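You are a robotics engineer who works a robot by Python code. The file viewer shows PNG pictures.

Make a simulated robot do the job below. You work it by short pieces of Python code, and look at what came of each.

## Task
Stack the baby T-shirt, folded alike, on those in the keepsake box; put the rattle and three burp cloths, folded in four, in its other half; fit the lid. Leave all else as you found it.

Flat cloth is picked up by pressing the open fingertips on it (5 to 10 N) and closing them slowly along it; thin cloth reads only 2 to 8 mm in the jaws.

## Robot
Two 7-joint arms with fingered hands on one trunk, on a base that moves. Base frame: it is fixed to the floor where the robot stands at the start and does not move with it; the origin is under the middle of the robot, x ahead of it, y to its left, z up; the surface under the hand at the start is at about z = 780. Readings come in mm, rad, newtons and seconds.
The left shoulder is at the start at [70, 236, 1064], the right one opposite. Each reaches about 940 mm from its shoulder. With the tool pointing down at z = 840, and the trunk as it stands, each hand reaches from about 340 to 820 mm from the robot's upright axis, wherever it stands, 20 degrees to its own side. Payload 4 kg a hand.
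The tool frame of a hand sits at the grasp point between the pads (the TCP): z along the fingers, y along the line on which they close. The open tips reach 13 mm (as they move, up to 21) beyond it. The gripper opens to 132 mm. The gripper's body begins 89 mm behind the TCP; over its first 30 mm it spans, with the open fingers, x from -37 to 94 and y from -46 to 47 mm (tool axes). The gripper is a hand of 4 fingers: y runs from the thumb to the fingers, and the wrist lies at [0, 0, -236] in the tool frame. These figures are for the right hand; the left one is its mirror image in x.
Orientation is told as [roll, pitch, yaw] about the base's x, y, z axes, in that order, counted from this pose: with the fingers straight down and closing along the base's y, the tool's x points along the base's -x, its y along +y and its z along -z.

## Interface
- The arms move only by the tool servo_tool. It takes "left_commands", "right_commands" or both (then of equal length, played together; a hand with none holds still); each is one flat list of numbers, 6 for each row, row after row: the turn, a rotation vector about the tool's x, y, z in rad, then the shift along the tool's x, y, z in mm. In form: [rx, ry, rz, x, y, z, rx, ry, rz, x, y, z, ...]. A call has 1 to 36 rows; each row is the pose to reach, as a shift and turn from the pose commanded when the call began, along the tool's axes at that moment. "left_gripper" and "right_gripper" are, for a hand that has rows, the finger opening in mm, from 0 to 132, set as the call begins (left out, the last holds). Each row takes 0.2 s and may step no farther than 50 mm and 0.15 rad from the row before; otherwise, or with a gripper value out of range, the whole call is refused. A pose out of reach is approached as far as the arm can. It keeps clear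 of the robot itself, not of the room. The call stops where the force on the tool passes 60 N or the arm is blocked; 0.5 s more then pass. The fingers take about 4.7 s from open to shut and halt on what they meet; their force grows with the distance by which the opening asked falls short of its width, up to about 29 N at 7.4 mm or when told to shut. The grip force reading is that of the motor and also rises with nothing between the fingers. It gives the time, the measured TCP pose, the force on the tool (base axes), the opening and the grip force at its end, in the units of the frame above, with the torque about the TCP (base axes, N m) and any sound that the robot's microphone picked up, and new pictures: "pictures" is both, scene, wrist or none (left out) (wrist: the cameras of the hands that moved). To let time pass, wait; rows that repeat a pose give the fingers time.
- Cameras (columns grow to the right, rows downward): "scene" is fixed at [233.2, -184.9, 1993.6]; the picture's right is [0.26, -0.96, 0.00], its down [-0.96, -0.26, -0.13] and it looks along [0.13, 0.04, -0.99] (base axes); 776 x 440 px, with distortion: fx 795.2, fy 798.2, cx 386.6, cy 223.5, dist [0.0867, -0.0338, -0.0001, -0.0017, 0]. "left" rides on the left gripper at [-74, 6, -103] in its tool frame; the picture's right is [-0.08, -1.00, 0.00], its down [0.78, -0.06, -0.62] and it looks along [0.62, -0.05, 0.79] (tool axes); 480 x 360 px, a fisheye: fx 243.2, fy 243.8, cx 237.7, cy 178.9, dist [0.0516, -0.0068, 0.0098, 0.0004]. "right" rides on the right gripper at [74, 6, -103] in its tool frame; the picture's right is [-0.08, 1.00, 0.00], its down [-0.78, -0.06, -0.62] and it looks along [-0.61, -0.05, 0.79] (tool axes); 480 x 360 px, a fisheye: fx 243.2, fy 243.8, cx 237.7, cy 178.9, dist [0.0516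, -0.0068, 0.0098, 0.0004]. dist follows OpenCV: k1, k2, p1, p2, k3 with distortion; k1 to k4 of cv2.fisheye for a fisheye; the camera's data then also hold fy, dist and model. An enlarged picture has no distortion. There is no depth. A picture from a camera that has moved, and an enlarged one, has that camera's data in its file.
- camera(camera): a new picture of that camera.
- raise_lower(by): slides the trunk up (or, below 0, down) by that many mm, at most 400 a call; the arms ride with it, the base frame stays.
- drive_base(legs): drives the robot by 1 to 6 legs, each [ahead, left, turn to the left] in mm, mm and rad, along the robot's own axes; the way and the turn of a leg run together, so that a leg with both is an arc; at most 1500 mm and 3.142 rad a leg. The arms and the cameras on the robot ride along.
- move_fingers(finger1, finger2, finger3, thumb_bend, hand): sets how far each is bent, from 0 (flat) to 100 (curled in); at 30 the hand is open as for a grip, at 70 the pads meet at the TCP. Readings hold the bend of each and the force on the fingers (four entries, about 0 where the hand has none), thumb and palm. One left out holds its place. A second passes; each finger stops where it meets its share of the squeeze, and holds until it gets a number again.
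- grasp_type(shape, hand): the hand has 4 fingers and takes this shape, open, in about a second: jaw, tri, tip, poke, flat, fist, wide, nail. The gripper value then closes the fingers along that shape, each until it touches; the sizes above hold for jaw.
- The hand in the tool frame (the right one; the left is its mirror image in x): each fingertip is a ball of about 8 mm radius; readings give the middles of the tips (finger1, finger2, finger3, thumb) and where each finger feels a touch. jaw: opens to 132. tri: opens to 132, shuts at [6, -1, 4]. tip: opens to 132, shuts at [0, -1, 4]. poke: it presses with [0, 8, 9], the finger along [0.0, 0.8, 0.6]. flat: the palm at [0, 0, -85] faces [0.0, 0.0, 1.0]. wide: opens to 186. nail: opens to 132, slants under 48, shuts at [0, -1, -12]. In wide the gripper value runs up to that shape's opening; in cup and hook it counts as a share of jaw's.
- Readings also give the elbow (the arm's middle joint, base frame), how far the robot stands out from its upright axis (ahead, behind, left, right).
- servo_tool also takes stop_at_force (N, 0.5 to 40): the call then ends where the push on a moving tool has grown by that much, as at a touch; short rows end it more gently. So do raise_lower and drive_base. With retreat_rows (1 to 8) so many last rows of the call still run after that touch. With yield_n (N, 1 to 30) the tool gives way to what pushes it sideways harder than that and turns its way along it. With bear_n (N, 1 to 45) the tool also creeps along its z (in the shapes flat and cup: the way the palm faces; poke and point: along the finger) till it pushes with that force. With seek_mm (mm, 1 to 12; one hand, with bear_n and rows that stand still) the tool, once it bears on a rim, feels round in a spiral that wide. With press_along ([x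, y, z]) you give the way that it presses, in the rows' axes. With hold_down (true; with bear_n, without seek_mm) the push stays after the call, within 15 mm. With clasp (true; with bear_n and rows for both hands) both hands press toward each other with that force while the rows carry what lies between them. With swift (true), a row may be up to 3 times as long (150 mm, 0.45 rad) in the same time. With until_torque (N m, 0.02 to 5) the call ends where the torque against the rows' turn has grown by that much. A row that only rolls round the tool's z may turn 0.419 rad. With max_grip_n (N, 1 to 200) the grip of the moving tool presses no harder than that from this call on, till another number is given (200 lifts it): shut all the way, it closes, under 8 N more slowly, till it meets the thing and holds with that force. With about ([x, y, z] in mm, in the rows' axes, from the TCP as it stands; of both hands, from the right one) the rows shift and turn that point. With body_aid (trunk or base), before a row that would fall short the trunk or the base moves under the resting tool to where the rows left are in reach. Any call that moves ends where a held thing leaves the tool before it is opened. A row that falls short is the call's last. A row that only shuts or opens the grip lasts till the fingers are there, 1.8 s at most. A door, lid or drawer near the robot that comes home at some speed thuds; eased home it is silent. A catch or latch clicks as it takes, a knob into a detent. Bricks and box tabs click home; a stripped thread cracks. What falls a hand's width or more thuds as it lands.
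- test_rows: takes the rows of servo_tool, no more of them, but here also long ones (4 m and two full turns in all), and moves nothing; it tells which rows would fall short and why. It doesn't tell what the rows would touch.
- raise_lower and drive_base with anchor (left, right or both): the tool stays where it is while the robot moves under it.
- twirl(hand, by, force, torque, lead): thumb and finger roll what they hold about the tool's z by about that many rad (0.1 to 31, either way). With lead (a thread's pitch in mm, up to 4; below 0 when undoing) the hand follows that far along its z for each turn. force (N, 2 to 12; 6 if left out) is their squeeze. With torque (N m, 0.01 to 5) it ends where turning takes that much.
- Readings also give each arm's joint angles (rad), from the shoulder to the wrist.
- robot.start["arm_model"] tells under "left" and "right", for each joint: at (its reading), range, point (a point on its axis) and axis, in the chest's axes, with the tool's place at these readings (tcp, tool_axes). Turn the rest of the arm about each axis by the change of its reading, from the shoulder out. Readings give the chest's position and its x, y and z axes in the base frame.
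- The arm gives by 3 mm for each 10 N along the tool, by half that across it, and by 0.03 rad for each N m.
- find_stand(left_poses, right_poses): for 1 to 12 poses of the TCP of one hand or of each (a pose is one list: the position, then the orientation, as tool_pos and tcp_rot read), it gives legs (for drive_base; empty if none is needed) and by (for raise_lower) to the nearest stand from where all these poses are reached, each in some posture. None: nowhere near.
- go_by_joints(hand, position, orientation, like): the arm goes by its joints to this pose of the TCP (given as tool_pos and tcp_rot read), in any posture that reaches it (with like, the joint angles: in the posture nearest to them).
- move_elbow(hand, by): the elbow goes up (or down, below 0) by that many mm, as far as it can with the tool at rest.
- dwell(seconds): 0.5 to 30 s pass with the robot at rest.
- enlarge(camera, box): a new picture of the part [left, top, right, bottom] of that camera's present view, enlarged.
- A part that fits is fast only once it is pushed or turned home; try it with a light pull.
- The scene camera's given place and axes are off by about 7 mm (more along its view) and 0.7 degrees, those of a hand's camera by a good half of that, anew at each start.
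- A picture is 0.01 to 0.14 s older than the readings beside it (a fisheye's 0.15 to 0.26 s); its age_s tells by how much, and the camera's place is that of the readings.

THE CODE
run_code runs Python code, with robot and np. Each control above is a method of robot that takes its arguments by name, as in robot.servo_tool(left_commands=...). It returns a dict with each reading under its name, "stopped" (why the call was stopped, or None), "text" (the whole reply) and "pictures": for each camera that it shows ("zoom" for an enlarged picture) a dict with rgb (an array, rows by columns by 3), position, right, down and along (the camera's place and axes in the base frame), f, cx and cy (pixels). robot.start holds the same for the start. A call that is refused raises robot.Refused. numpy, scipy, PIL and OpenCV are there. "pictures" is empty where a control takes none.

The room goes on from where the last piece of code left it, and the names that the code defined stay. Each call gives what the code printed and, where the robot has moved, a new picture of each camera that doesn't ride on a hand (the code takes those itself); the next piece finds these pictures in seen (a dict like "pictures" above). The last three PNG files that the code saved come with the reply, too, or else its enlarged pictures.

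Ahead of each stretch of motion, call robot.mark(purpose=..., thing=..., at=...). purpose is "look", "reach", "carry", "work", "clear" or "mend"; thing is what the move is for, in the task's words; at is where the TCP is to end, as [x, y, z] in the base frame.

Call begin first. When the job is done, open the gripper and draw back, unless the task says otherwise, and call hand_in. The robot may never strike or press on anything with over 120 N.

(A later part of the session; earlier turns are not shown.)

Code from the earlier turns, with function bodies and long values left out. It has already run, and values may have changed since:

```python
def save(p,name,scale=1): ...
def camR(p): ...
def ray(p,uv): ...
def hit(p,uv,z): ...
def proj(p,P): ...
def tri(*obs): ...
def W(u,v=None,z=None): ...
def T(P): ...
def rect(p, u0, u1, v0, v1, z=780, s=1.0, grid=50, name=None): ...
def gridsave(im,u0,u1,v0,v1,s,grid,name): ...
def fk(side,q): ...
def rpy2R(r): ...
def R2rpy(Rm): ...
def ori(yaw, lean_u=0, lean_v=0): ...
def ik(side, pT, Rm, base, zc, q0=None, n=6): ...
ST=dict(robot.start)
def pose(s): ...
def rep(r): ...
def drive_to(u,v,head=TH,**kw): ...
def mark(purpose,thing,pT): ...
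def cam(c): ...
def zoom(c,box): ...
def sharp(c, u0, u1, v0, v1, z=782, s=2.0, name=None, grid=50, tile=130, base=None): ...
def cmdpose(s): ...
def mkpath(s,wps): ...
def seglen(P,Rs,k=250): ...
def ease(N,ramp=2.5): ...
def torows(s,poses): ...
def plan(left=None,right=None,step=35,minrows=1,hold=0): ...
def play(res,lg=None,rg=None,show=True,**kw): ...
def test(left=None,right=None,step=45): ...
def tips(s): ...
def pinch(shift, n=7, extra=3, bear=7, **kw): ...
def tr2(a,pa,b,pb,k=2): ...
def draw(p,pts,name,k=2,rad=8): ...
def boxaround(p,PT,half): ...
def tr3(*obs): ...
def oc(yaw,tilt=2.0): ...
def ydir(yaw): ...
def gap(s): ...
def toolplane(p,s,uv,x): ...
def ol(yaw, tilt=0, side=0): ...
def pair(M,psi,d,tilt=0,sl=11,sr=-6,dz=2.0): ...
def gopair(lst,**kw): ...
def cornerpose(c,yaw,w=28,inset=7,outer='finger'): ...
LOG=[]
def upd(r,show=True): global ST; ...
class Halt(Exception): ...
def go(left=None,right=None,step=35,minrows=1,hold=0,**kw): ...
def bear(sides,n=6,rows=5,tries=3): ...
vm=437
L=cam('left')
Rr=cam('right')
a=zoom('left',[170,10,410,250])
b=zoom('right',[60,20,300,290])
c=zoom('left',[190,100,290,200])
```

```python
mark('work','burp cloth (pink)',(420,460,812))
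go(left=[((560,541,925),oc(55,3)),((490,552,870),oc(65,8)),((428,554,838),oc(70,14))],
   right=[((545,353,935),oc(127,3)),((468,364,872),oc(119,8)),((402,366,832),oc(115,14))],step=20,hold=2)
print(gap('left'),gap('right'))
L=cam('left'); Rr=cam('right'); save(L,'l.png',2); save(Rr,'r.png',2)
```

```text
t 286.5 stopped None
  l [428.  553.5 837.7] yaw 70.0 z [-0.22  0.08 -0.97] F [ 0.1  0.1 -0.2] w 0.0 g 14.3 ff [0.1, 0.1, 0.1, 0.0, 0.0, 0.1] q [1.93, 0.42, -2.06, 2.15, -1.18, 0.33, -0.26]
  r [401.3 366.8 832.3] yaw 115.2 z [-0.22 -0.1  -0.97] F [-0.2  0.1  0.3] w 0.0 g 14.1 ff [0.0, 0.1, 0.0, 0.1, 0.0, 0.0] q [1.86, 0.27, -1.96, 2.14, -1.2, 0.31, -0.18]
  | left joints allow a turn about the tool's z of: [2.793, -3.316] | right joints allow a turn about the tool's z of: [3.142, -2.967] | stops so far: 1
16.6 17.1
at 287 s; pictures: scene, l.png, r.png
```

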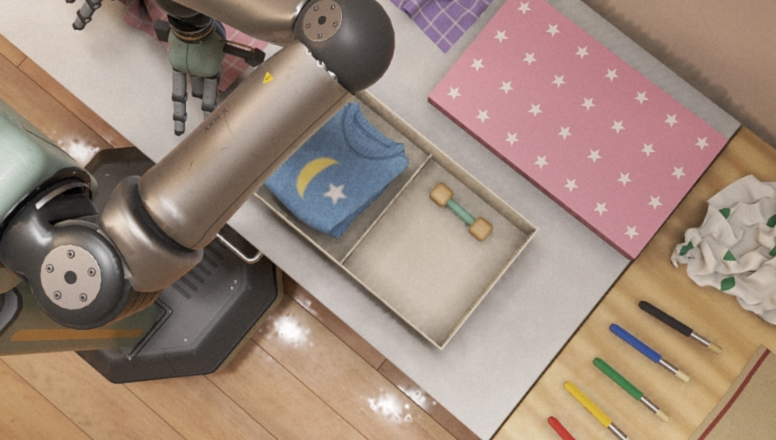

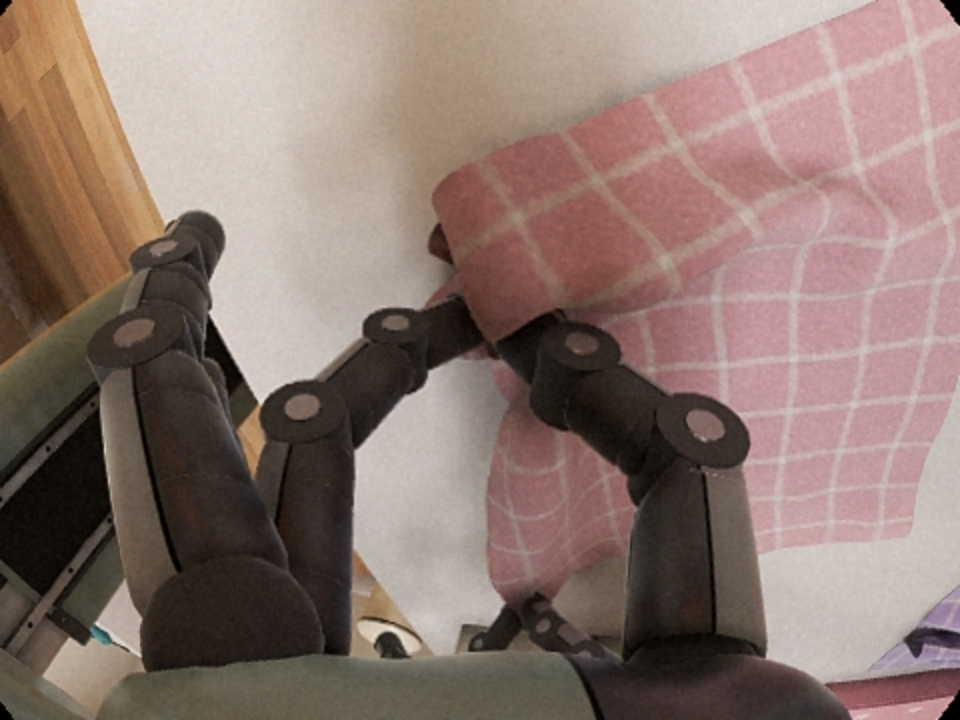

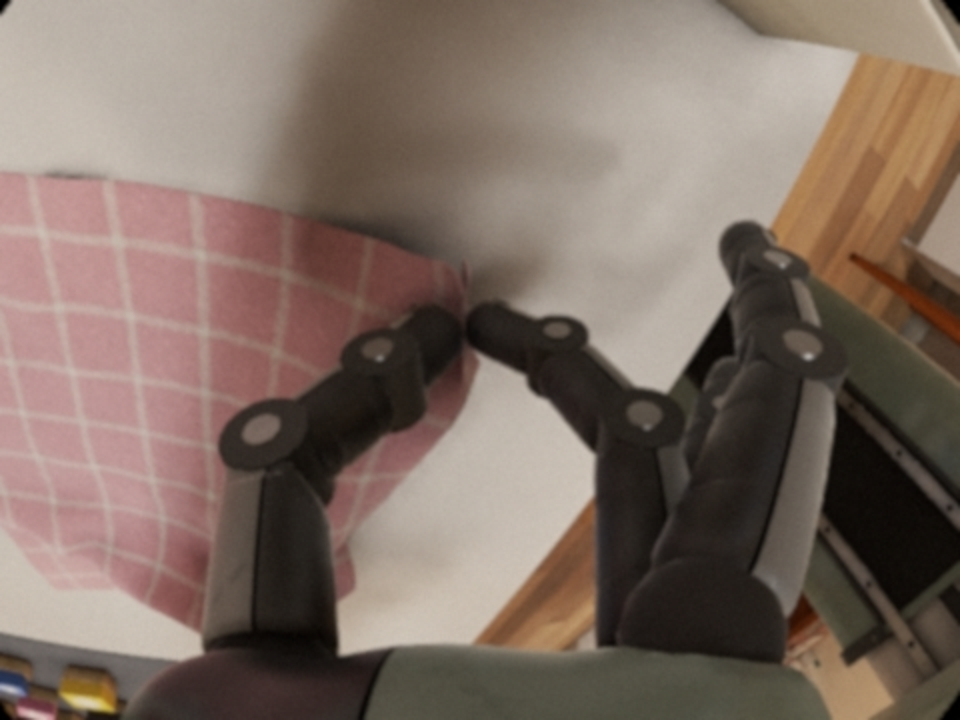

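```python
a=zoom('right',[100,210,230,340]); save(a,'r.png',2)
m1=sharp('left',360,700,320,640,z=783,s=2.6,name='l.png',grid=50)
m2=sharp('right',360,700,320,640,z=783,s=2.6,name='z.png',grid=50)
```

```text
at 294 s; pictures: r.png, l.png, z.png
```

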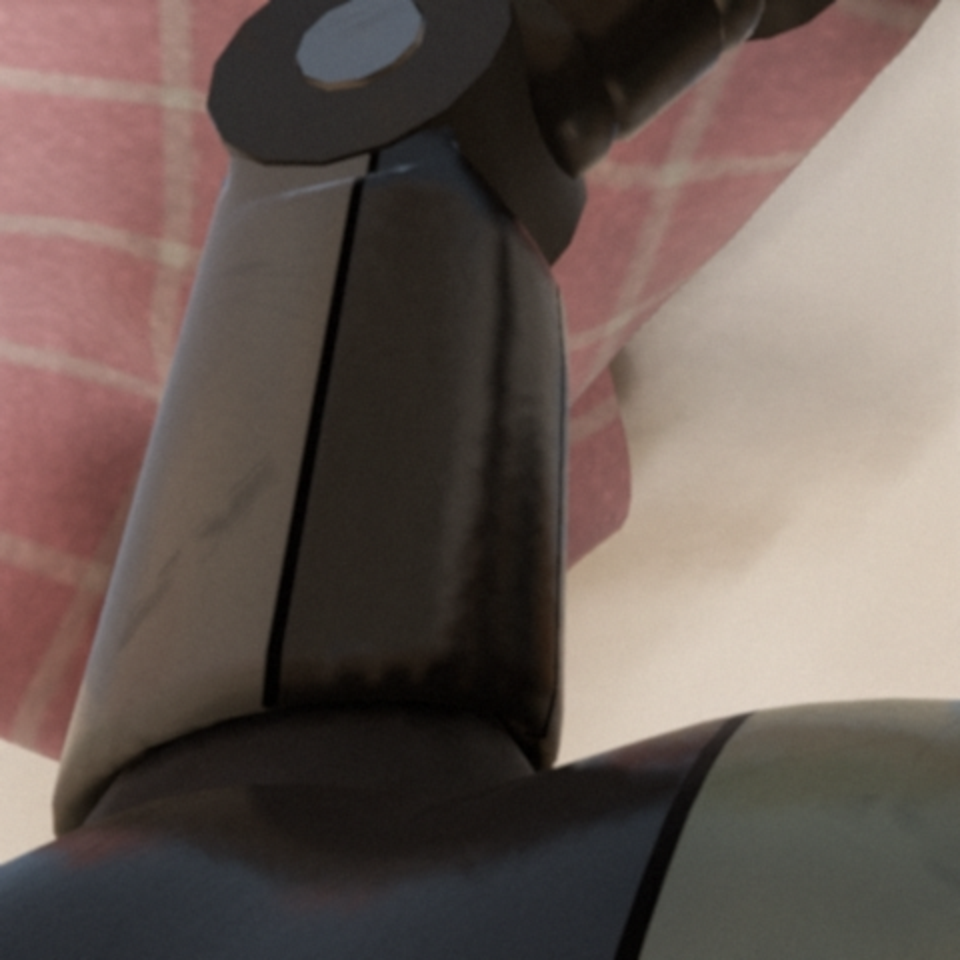

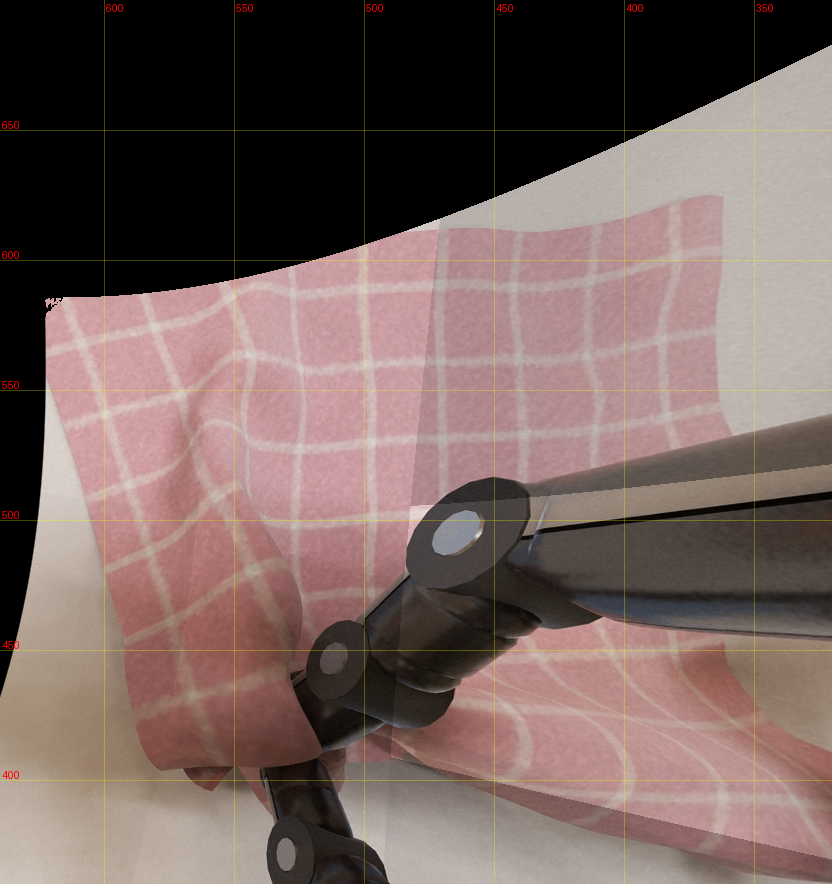

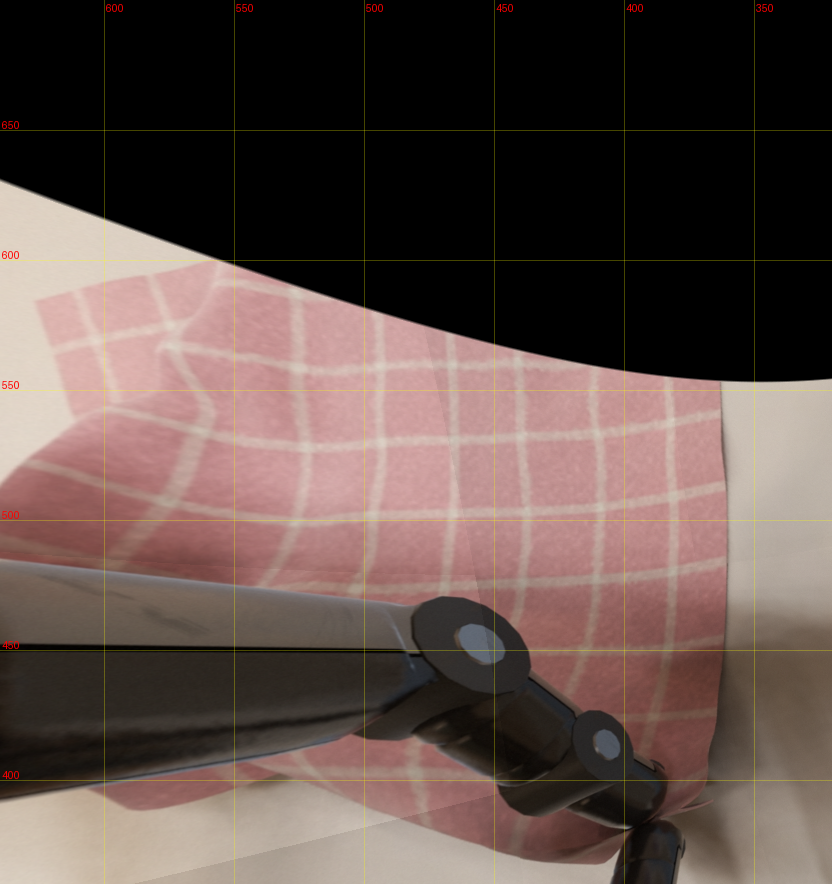

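```python
c=cornerpose((623,363),45,31,9,'thumb'); print(c)
test(left=[((450,540,868),oc(65,10)),((550,440,862),oc(50,4)),((c[0],c[1],822),oc(45,3)),((640,400,1050),oc(45,3)),((640,530,920),oc(45,3)),((640,410,800),oc(45,3))],
     right=[((402,366,833),oc(115,14)),((402,366,832),oc(115,14)),((402,366,831),oc(115,14)),((425,400,1050),oc(135,3)),((425,530,920),oc(135,3)),((425,410,800),oc(135,3))])
mark('mend','burp cloth (pink)',(c[0],c[1],792))
go(left=[((428,556,826),oc(70,12))],lg=31,minrows=4,hold=2,show=False)
go(left=[((436,552,866),oc(66,10)),((540,450,866),oc(50,4)),((c[0],c[1],826),oc(45,3))],step=24)
L=cam('left'); save(L,'l.png',2)
m1=sharp('left',520,680,320,480,z=783,s=5,name='z.png',grid=20)
```

```text
[598.96 387.04]
left hand would fall short: row 5, 6, 7, 8, 9, 10 (row 5: the arm would meet the other arm; short by 22.0 mm and 0.035 rad; another posture of the arm reaches the last pose; with body_aid the robot looks for a place from which the rows are in reach)
left fingertips at the last pose, as now bent (base frame): [[746.0, 195.0, 799.0], [750.0, 120.0, 794.0], [699.0, 188.0, 804.0], [756.0, 104.0, 796.0]]
right fingertips at the last pose, as now bent (base frame): [[492.0, 152.0, 800.0], [549.0, 199.0, 794.0], [469.0, 193.0, 802.0], [565.0, 205.0, 795.0]]
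t 302.2 stopped None
  l [516.1 475.1 866.8] yaw 53.7 z [-0.07  0.05 -1.  ] F [ 0.2  0.3 -0.7] w 31.7 g 0.0 ff [0.1, 0.0, 0.1, 0.0, 0.1, 0.1] q [2.38, -0.09, -2.54, 1.96, -0.41, 0.54, -0.31]
  r [401.3 366.7 832.5] yaw 115.2 z [-0.22 -0.1  -0.97] F [-0.2  0.1 -0.4] w 0.0 g 14.1 ff [0.1, 0.0, 0.1, 0.0, 0.0, 0.1] q [1.87, 0.27, -1.96, 2.14, -1.2, 0.31, -0.18]
  | left hand out of reach, approached as far as the arm can: row 8 (row 8: the arm would meet the other arm; short by 10.0 mm and 0.017 rad) | left joints allow a turn about the tool's z of: [2.618, 0.0] | stops so far: 1
at 304 s; pictures: scene, l.png, z.png
```

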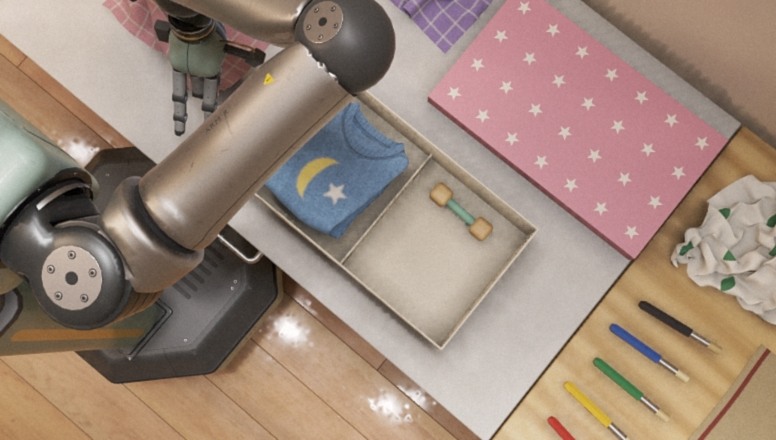

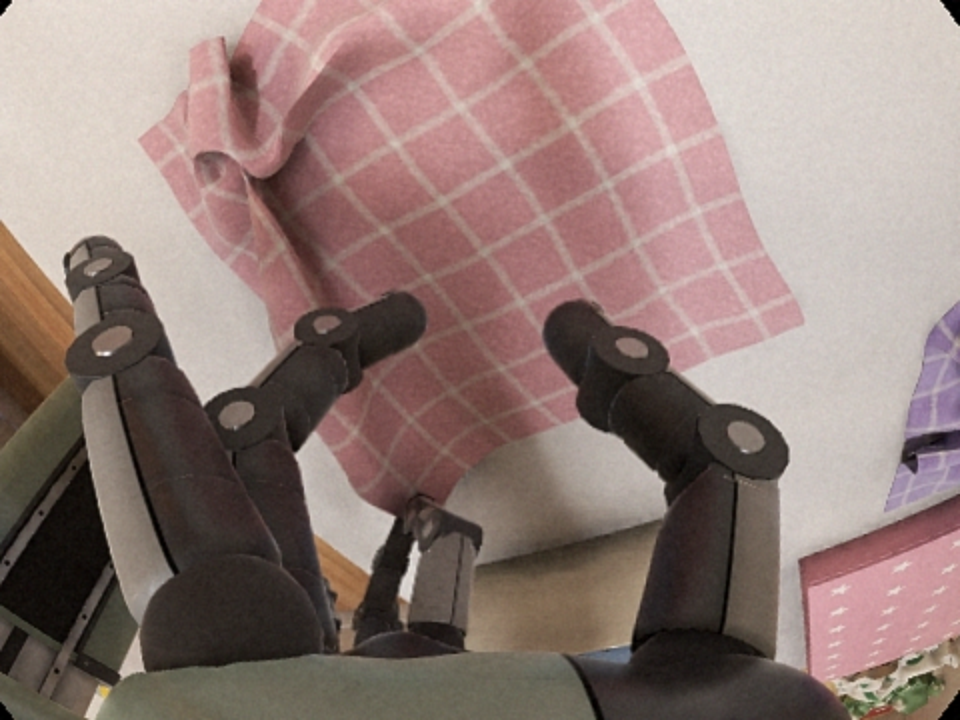

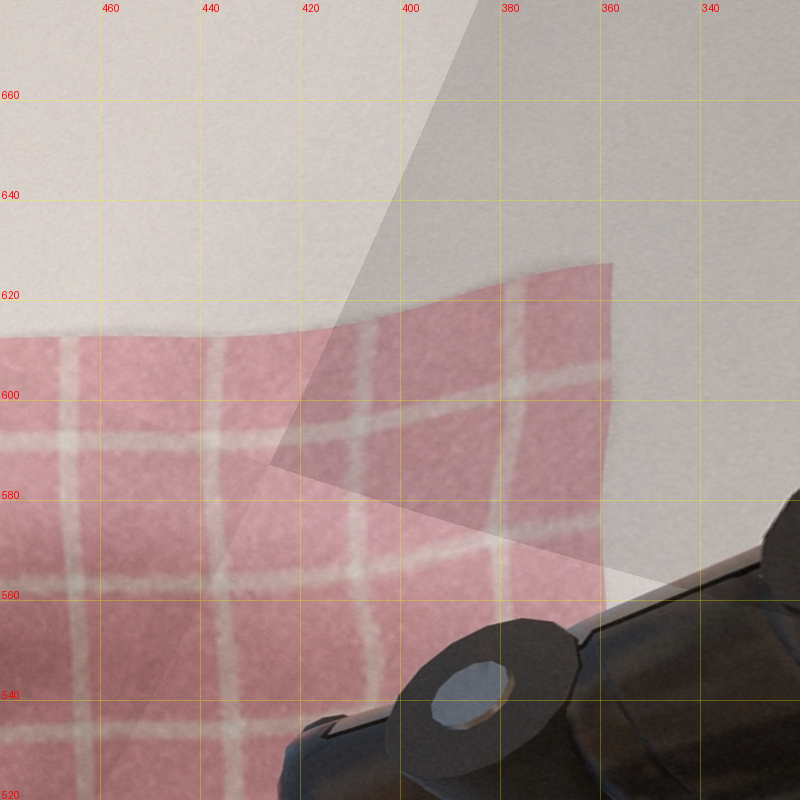

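```python
m1=sharp('left',330,660,330,650,z=783,s=2.8,name='z.png',grid=50)
m2=sharp('right',330,660,330,650,z=783,s=2.8,name='r.png',grid=50)
```

```text
at 310 s; pictures: z.png, r.png
```

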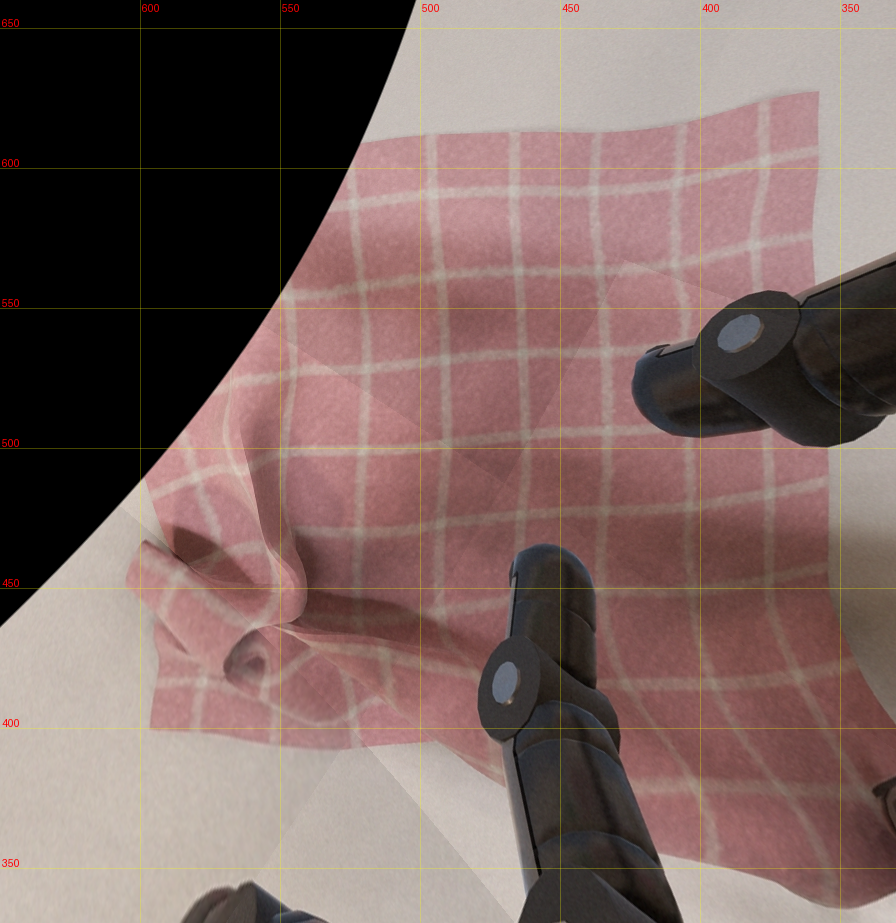

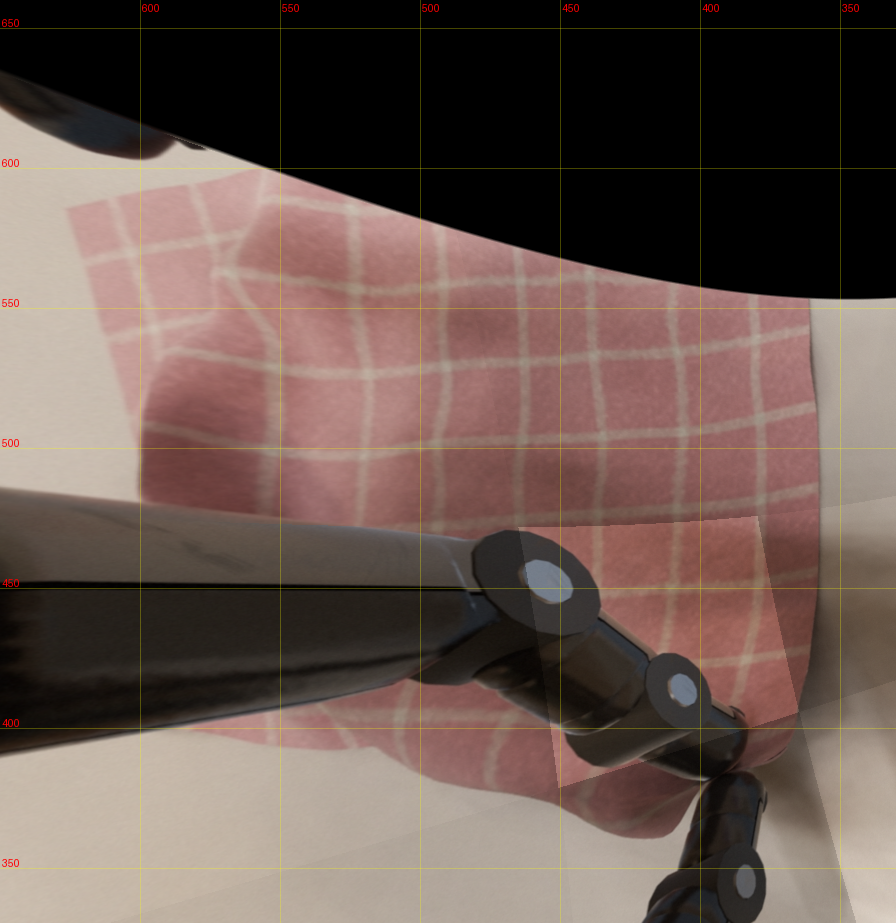

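```python
c=cornerpose((626,359),45,31,9,'thumb'); print(c)
RL=ol(45,3,6); RR=ori(135,-2,0)
test(left=[((570,430,855),ol(48,3,6)),((c[0],c[1],822),RL),((c[0],c[1],794),RL),((640,400,1050),RL),((640,530,920),RL),((640,410,800),RL)],
     right=[((402,366,830),ori(128,2,0)),((402,366,826),RR),((402,366,825),RR),((425,400,1050),RR),((425,530,920),RR),((425,410,800),RR)])
```

```text
[601.96 383.04]
every row is in reach
left fingertips at the last pose, as now bent (base frame): [[739.0, 217.0, 814.0], [743.0, 137.0, 796.0], [696.0, 200.0, 818.0], [760.0, 91.0, 794.0]]
right fingertips at the last pose, as now bent (base frame): [[492.0, 152.0, 794.0], [549.0, 199.0, 793.0], [469.0, 193.0, 795.0], [565.0, 205.0, 796.0]]
at 314 s; pictures: scene
```

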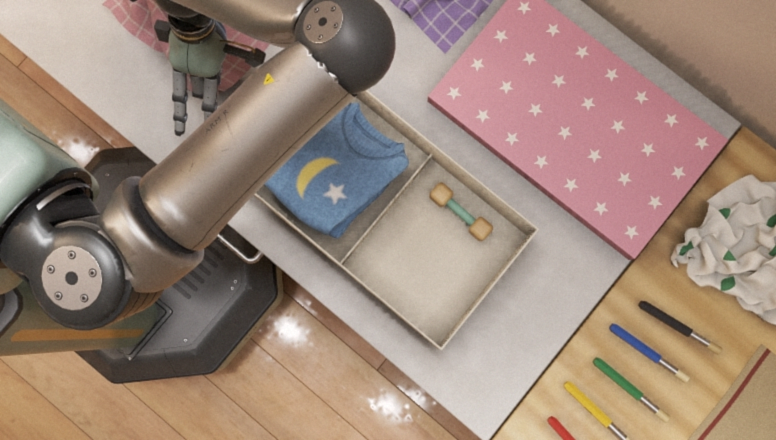

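```python
mark('reach','burp cloth (pink)',(c[0],c[1],792))
go(left=[((560,440,858),ol(48,3,6)),((c[0],c[1],826),RL)],
     right=[((402,366,830),ori(128,1,0)),((402,366,828),RR)],step=24,minrows=7)
m1=sharp('left',540,680,320,460,z=783,s=5,name='z.png',grid=20)
draw(m1['p'],[(c[0]+24.5*.707,c[1]-24.5*.707,783),(c[0]-24*.707,c[1]+24*.707,783)],'l.png')
```

```text
t 316.9 stopped None
  l [603.1 383.2 825.4] yaw 44.8 z [-0.11 -0.03 -0.99] F [ 0.2  0.1 -0.5] w 31.7 g 0.0 ff [0.0, 0.0, 0.0, 0.0, 0.1, 0.0] q [1.95, -0.12, -2.28, 1.37, -0.85, 0.61, -0.8]
  r [402.9 365.5 828. ] yaw 134.5 z [ 0.03 -0.   -1.  ] F [ 0.   0.2 -0.1] w 0.0 g 14.0 ff [0.0, 0.1, 0.0, 0.1, 0.1, 0.0] q [1.9, 0.3, -1.98, 2.36, -1.15, -0.02, -0.35]
  | left joints allow a turn about the tool's z of: [2.443, -4.189] | right joints allow a turn about the tool's z of: [3.316, -2.618] | stops so far: 1
at 318 s; pictures: scene, z.png, l.png
```

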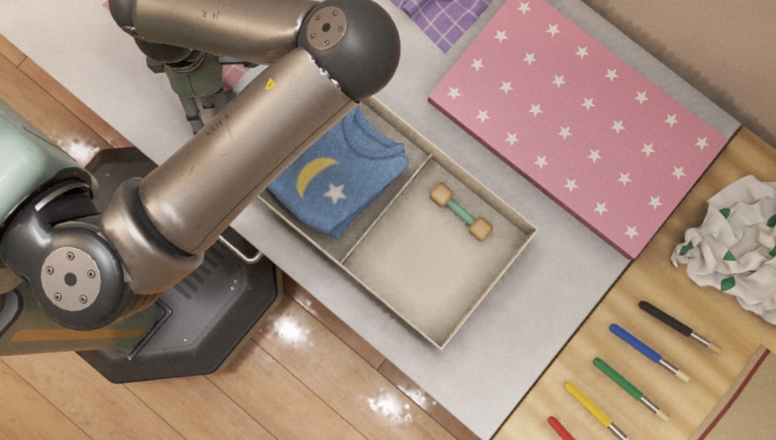

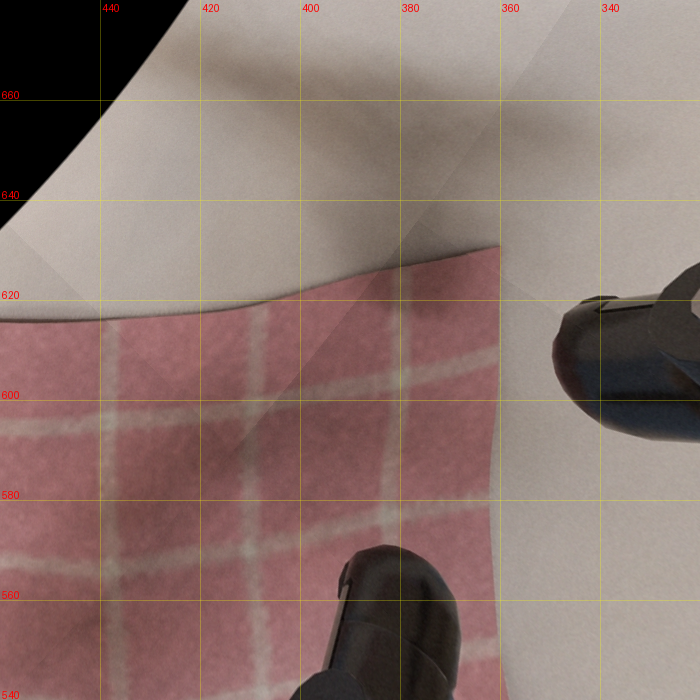

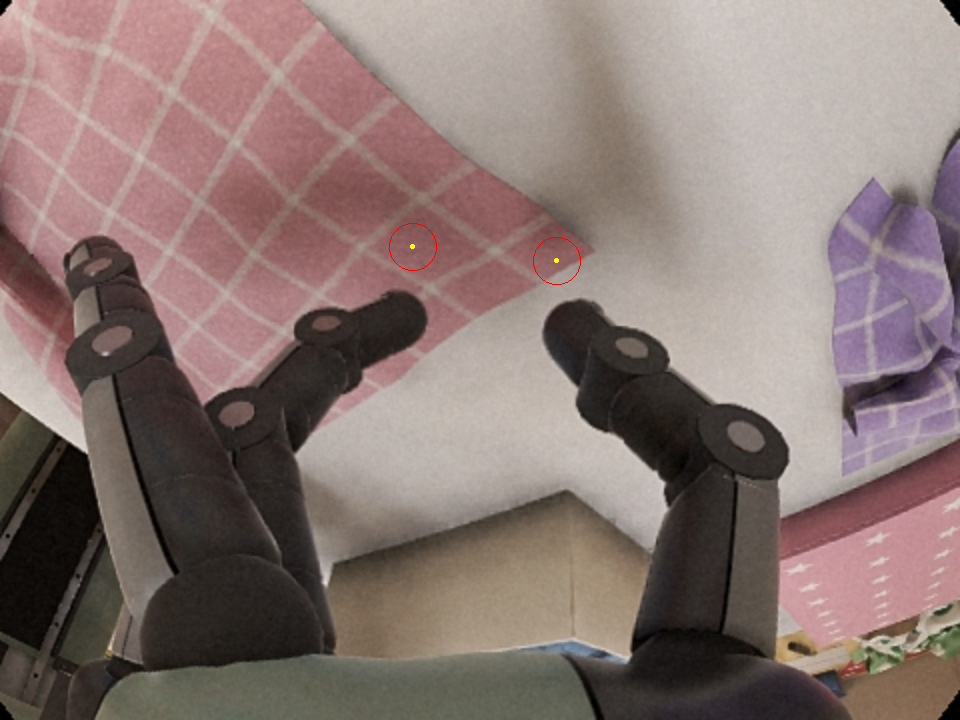

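```python
c=cornerpose((631,360),49,31,12,'thumb'); print(c)
RL=ol(49,3,5)
go(left=[((c[0],c[1],796),RL)],step=12,show=False)
bear(['left'],7)
print(tips('left'))
pinch({'left':(0,0)},n=7,extra=3,bear=7)
print(gap('left'),gap('right'))
a=zoom('left',[160,90,340,220]); save(a,'z.png',2)
```

```text
[603.08 384.27]
t 324.2 stopped None
  l [603.1 383.1 792.7] yaw 49.1 z [-0.09 -0.03 -1.  ] F [0.8 0.7 7.5] w 32.1 g 0.1 ff [0.0, 0.0, 0.0, 0.0, 4.9, 0.1] q [1.86, -0.1, -2.24, 1.35, -0.9, 0.51, -0.77]
  r [403.1 366.2 827.7] yaw 134.5 z [ 0.03 -0.   -1.  ] F [-0.2  0.2 -0.1] w 0.0 g 13.4 ff [0.0, 0.0, 0.1, 0.0, 0.0, 0.0] q [1.9, 0.3, -1.98, 2.36, -1.16, -0.02, -0.35]
  | left joints allow a turn about the tool's z of: [2.443, -4.014] | stops so far: 1
[[542.27 466.85 806.49]
 [584.31 398.75 787.89]
 [512.54 431.86 809.44]
 [620.4  367.29 788.61]]
t 328.9 stopped None
  l [602.7 383.8 793.1] yaw 49.1 z [-0.09 -0.03 -1.  ] F [1.  0.8 6.3] w 0.0 g 14.1 ff [0.0, 0.0, 0.1, 0.0, 0.0, 0.0] q [1.86, -0.11, -2.24, 1.35, -0.9, 0.52, -0.78]
  r [403.3 366.1 827.7] yaw 134.5 z [ 0.03 -0.   -1.  ] F [-0.1  0.1 -0.2] w 0.0 g 14.3 ff [0.0, 0.0, 0.0, 0.0, 0.1, 0.0] q [1.9, 0.3, -1.98, 2.36, -1.16, -0.02, -0.35]
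  | left joints allow a turn about the tool's z of: [2.443, -4.014] | stops so far: 1
12.3 15.4
at 329 s; pictures: scene, z.png
```

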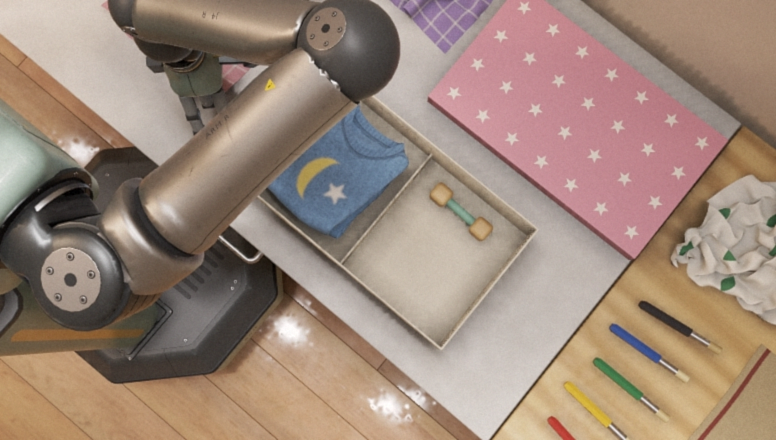

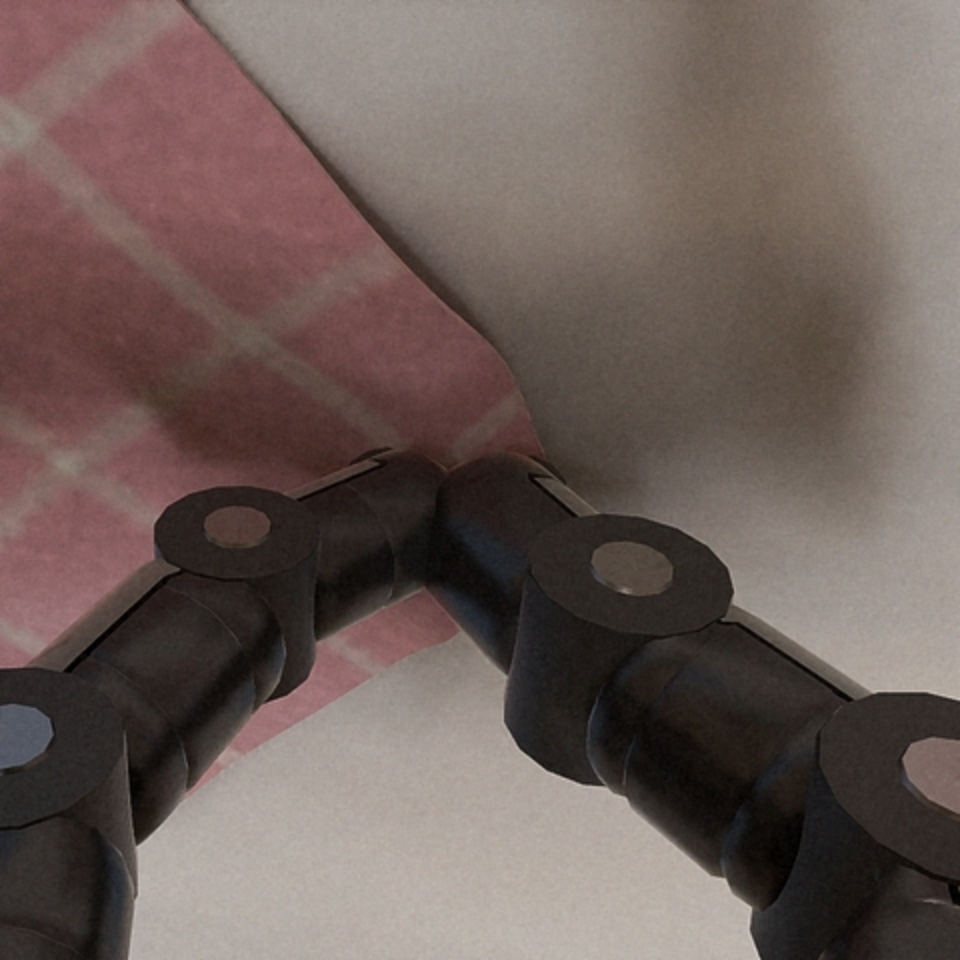

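```python
import re
print(LOG[-2])
for i,t in enumerate(LOG):
    d={}
    for l in t.split('\n'):
        if ':' in l:
            k,v=l.split(':',1); d[k.strip()]=v.strip()
    try:
        for s in ('left','right'):
            F=eval(d[s+'_contact_force'].split(']')[0]+']')
            if F[2]>3:
                tp=np.array(eval(d[s+'_fingertips'][:d[s+'_fingertips'].index(']]')+2]))
                rot=eval(d[s+'_tcp_rot'].split(']')[0]+']'); pos=eval(d[s+'_tool_pos'].split(']')[0]+']')
                wz=(np.array(pos)+tp@rpy2R(rot).T)[:,2]
                print(i,d['clock'],s[0],F[2],d[s+'_gripper_width'],d[s+'_finger forces'],'gap',np.linalg.norm(tp[1]-tp[3]).round(1),wz.round(1))
    except Exception as e: print(i,'err',e)
b=zoom('right',[165,100,305,215]); save(b,'r.png',2)
```

```text
clock: 324.2
left_tool_pos: [706.8, 104.7, 792.7]
left_tcp_rot: [0.044, 0.084, 0.442]
left_contact_force: [1.0, 0.3, 7.5]
left_mean force: [0.59, 0.03, 4.55]
left_ft_torque: [-0.2, -0.06, 0.01]
left_gripper_width: 32.1
left_grasp_force: 0.1
left_shape: tip
left_bend: [2.0, 61.0, 1.0, 60.0]
left_finger forces: [0.0, 0.0, 0.0, 0.0, 4.9, 0.1]
left_fingertips: [[-22.6, 101.3, -11.3], [0.0, 24.2, 5.9], [23.4, 101.0, -10.4], [0.4, -23.6, 3.1]]
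left_touch: [-, -, -, [-5.8, -26.9, 13.7]]
left_joint angles: [1.857, -0.105, -2.244, 1.353, -0.897, 0.506, -0.771]
left_elbow: [681.0, 363.0, 1242.1]
right_tool_pos: [517.2, 170.6, 827.7]
right_tcp_rot: [-0.019, 0.024, 1.929]
right_contact_force: [-0.1, 0.3, -0.1]
right_mean force: [0.03, 0.18, -0.09]
right_ft_torque: [-0.05, -0.03, -0.01]
right_gripper_width: 0.0
right_grasp_force: 13.4
right_shape: tip
right_bend: [27.0, 70.0, 19.0, 70.0]
right_finger forces: [0.0, 0.0, 0.1, 0.0, 0.0, 0.0]
right_fingertips: [[23.0, 76.9, 4.3], [0.1, 7.1, 6.1], [-23.5, 83.7, 1.7], [-0.5, -9.9, 4.2]]
right_joint angles: [1.899, 0.298, -1.977, 2.36, -1.155, -0.016, -0.349]
right_elbow: [475.9, -76.9, 1260.9]
left joints allow a turn about the tool's z of: [2.443, -4.014]
trunk travel left (down, up): [-643.0, 297.0]
robot x, y, heading: [243.9, 369.6, -0.421]
stands out: [610.0, 290.0, 300.0, 390.0]
chest position: [243.6, 365.6, 1163.5]
chest axes: [[0.9137, -0.4063, -0.0031], [0.4063, 0.9137, 0.0005], [0.0027, -0.0017, 1.0]]
stops so far: 1
3 257.4 l 6.8 27.3 [0.0, 0.1, 0.1, 0.1, 0.0, 0.1] gap 44.2 [802.6 786.8 803.5 787.4]
3 257.4 r 7.1 27.7 [0.0, 0.1, 0.0, 0.0, 0.1, 0.0] gap 44.7 [808.5 787.9 805.7 789.7]
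4 260.8 l 7.2 0.0 [0.1, 0.0, 0.0, 0.0, 0.1, 0.0] gap 11.7 [789.6 786.1 788.5 787.6]
4 260.8 r 7.5 0.0 [0.1, 0.0, 0.0, 0.1, 0.1, 0.0] gap 17.1 [791.  787.7 793.6 789.3]
5 265.5 r 7.7 0.0 [0.0, 0.0, 0.0, 0.1, 0.0, 0.1] gap 17.1 [791.  787.7 793.6 789.3]
6 269.6 r 7.3 0.0 [0.0, 0.0, 0.0, 0.0, 0.0, 0.0] gap 17.1 [791.  787.7 793.6 789.3]
7 271.1 l 7.7 30.1 [0.1, 0.0, 0.0, 0.0, 0.1, 0.0] gap 48.2 [806.2 787.1 808.6 787.6]
7 271.1 r 6.7 0.0 [0.1, 0.1, 0.0, 0.0, 0.0, 0.0] gap 17.1 [791.  787.7 793.6 789.3]
8 274.8 l 7.2 0.0 [0.0, 0.1, 0.0, 0.1, 0.0, 0.0] gap 16.5 [791.1 786.6 796.1 788.5]
8 274.8 r 7.0 0.0 [0.0, 0.0, 0.0, 0.1, 0.0, 0.0] gap 17.1 [791.  787.7 793.6 789.3]
15 324.2 l 7.5 32.1 [0.0, 0.0, 0.0, 0.0, 4.9, 0.1] gap 47.9 [806.5 787.9 809.4 788.6]
16 328.9 l 6.3 0.0 [0.0, 0.0, 0.1, 0.0, 0.0, 0.0] gap 12.3 [795.4 786.6 795.1 789.1]
at 333 s; pictures: r.png
```

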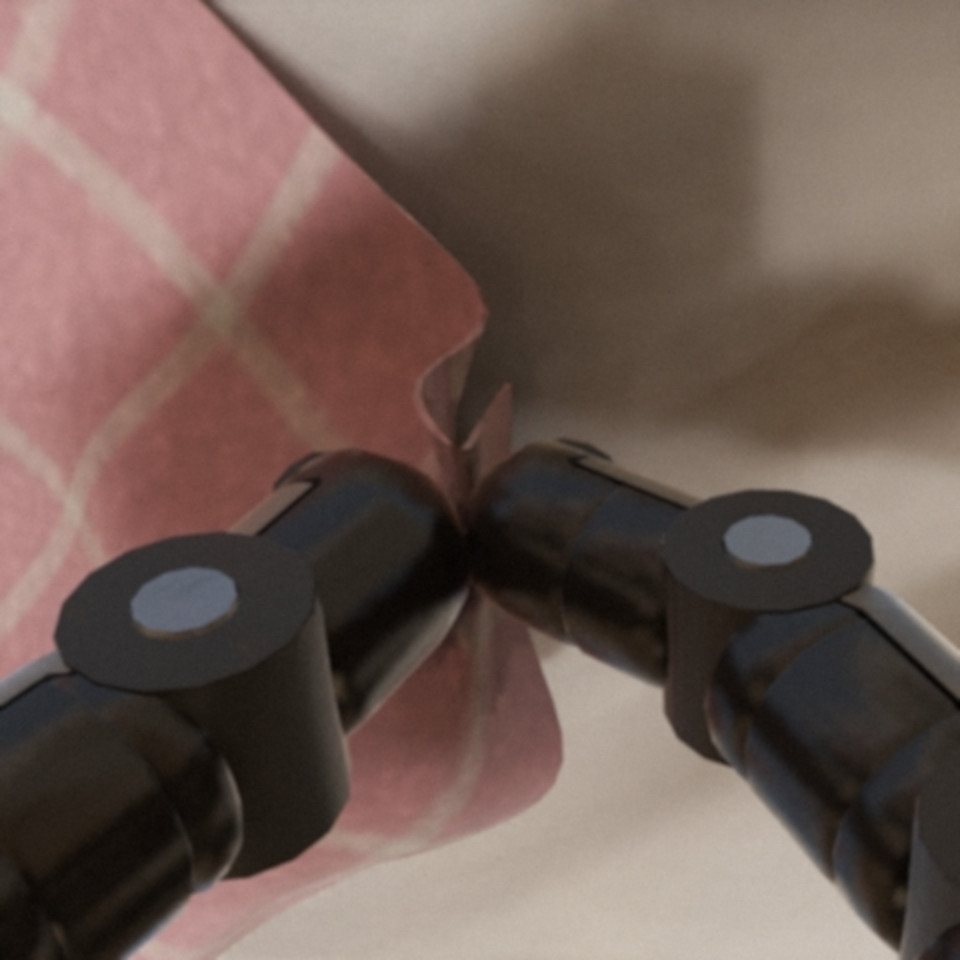

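```python
RL=ol(49,0.5,4)
mark('mend','burp cloth (pink)',(594,394,822))
go(left=[((601,386,806),ol(49,2,5)),((594,394,824),RL)],step=14,show=False)
m1=sharp('left',540,680,320,460,z=783,s=5,name='z.png',grid=20)
save(m1['p'],'l.png',2)
```

```text
at 335 s; pictures: scene, z.png, l.png
```

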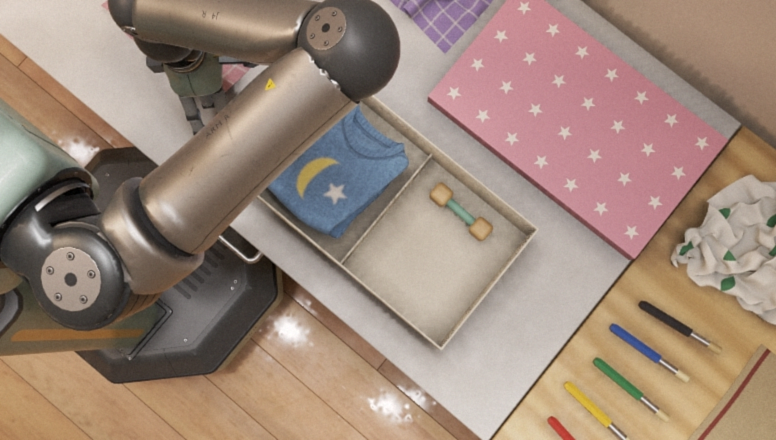

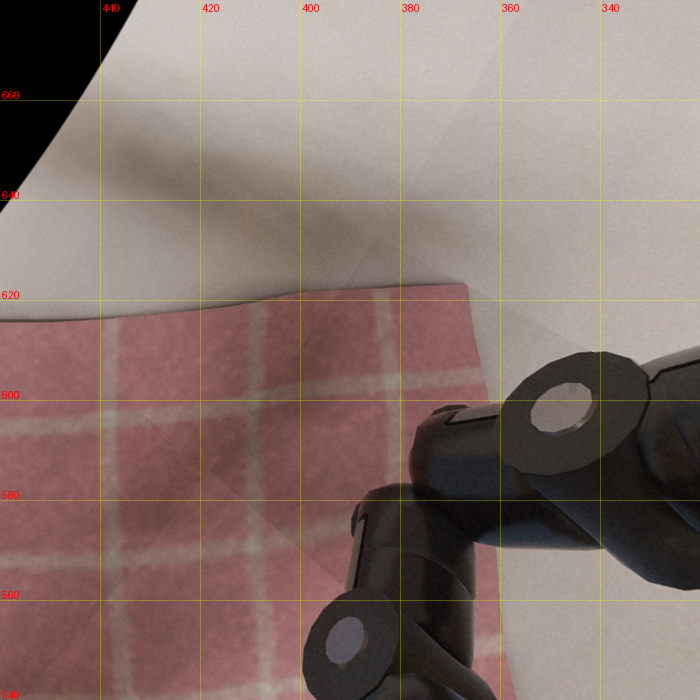

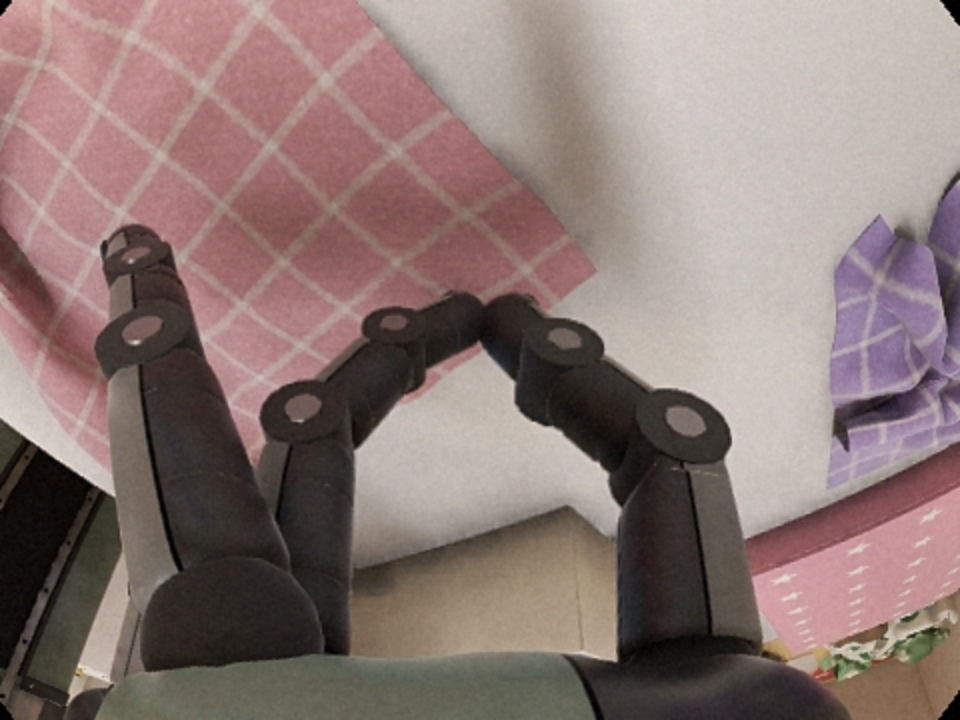

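```python
c=cornerpose((623,366.5),45,34,13,'thumb'); print(c)
RL=ol(45,0.3,3)
mark('mend','burp cloth (pink)',(c[0],c[1],792))
go(left=[((c[0],c[1],812),RL),((c[0],c[1],796),RL)],lg=34,step=8,minrows=8,show=False)
bear(['left'],8)
print(tips('left'),ST['left_touch'],ST['left_fingertips'])
a=zoom('left',[150,90,340,220]); save(a,'z.png',2)
```

```text
[595.07 394.43]
t 338.6 stopped None
  l [595.6 393.8 791.5] yaw 45.2 z [-0.04 -0.04 -1.  ] F [-0.1  1.3  8.8] w 34.5 g 0.0 ff [0.1, 0.1, 0.1, 0.0, 1.1, 0.0] q [1.88, -0.06, -2.23, 1.47, -0.88, 0.4, -0.8]
  r [403.  366.3 827.6] yaw 134.5 z [ 0.03 -0.   -1.  ] F [-0.3  0.1 -0.4] w 0.0 g 13.7 ff [0.0, 0.0, 0.0, 0.0, 0.0, 0.1] q [1.9, 0.3, -1.98, 2.36, -1.15, -0.02, -0.35]
  | left joints allow a turn about the tool's z of: [2.443, -4.014] | stops so far: 1
[[541.07 480.68 800.51]
 [577.69 411.21 786.06]
 [506.24 450.15 805.51]
 [613.67 375.36 788.17]] [None, None, None, [-5.4, -28.7, 14.9]] [[-22.7, 99.9, -10.4], [0.0, 25.0, 5.4], [23.7, 103.1, -13.0], [0.2, -25.8, 3.4]]
at 339 s; pictures: scene, z.png
```

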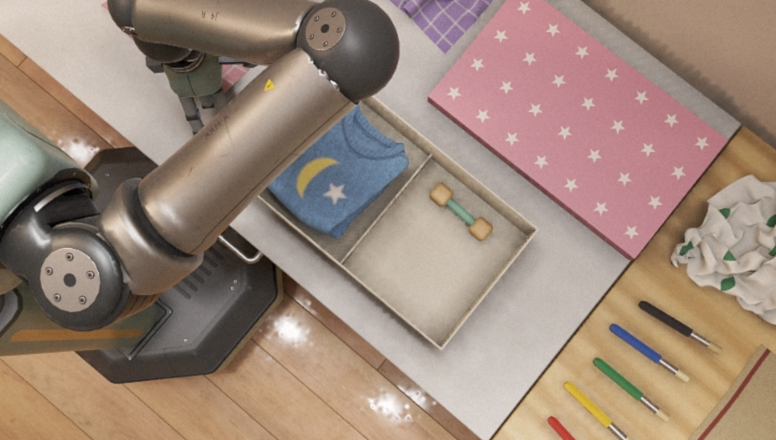

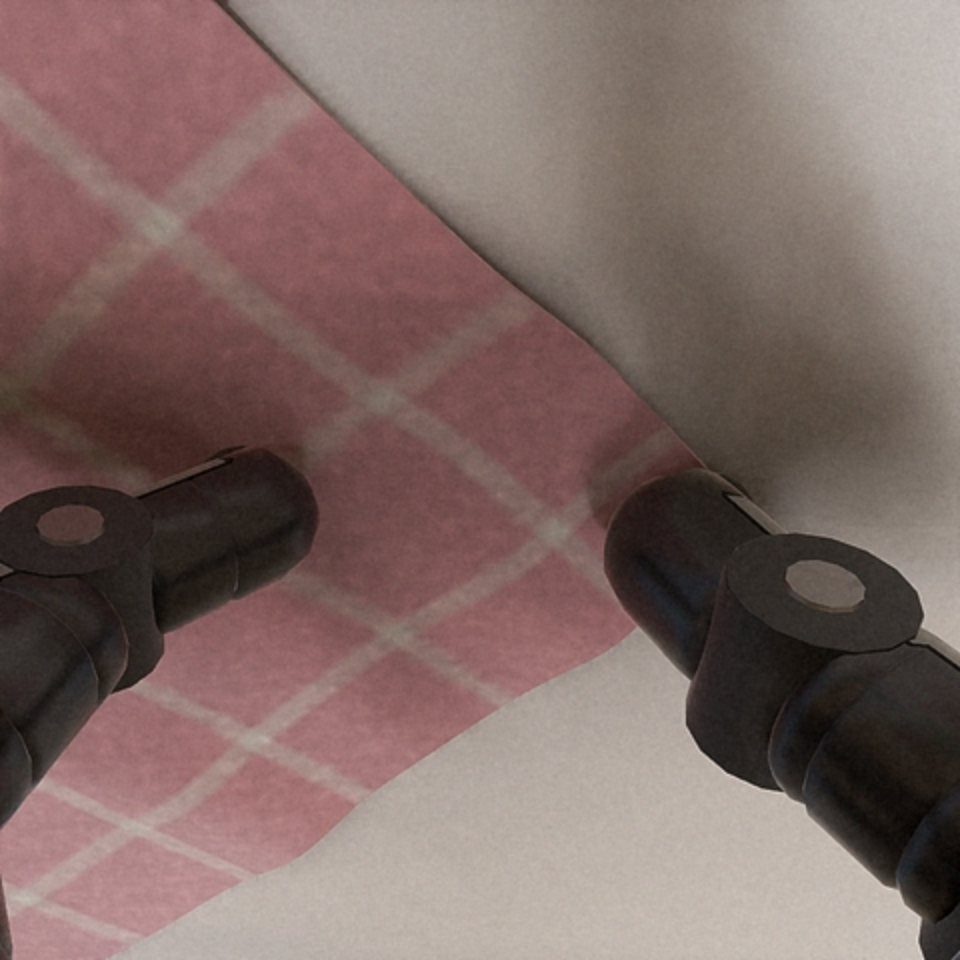

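```python
pinch({'left':(0,0)},n=9,extra=3,bear=8,max_grip_n=7)
print(gap('left'),gap('right'),ST['left_fingertips'])
a=zoom('left',[160,90,340,220]); save(a,'z.png',2)
```

```text
t 347.1 stopped None
  l [596.5 393.3 792.9] yaw 45.1 z [-0.03 -0.04 -1.  ] F [0.9 0.3 6.3] w 0.0 g 7.2 ff [0.0, 0.0, 0.1, 0.0, 0.0, 0.1] q [1.88, -0.05, -2.23, 1.47, -0.88, 0.4, -0.8]
  r [403.2 366.2 827.7] yaw 134.5 z [ 0.03 -0.   -1.  ] F [-0.4  0.1 -0.2] w 0.0 g 14.3 ff [0.0, 0.1, 0.1, 0.0, 0.1, 0.0] q [1.9, 0.3, -1.98, 2.36, -1.16, -0.02, -0.35]
  | left joints allow a turn about the tool's z of: [2.443, -4.014] | stops so far: 1
11.7 15.4 [[-23.1, 77.9, 3.1], [0.0, 3.6, 6.0], [22.9, 79.3, 2.5], [0.0, -7.7, 3.1]]
at 347 s; pictures: scene, z.png
```

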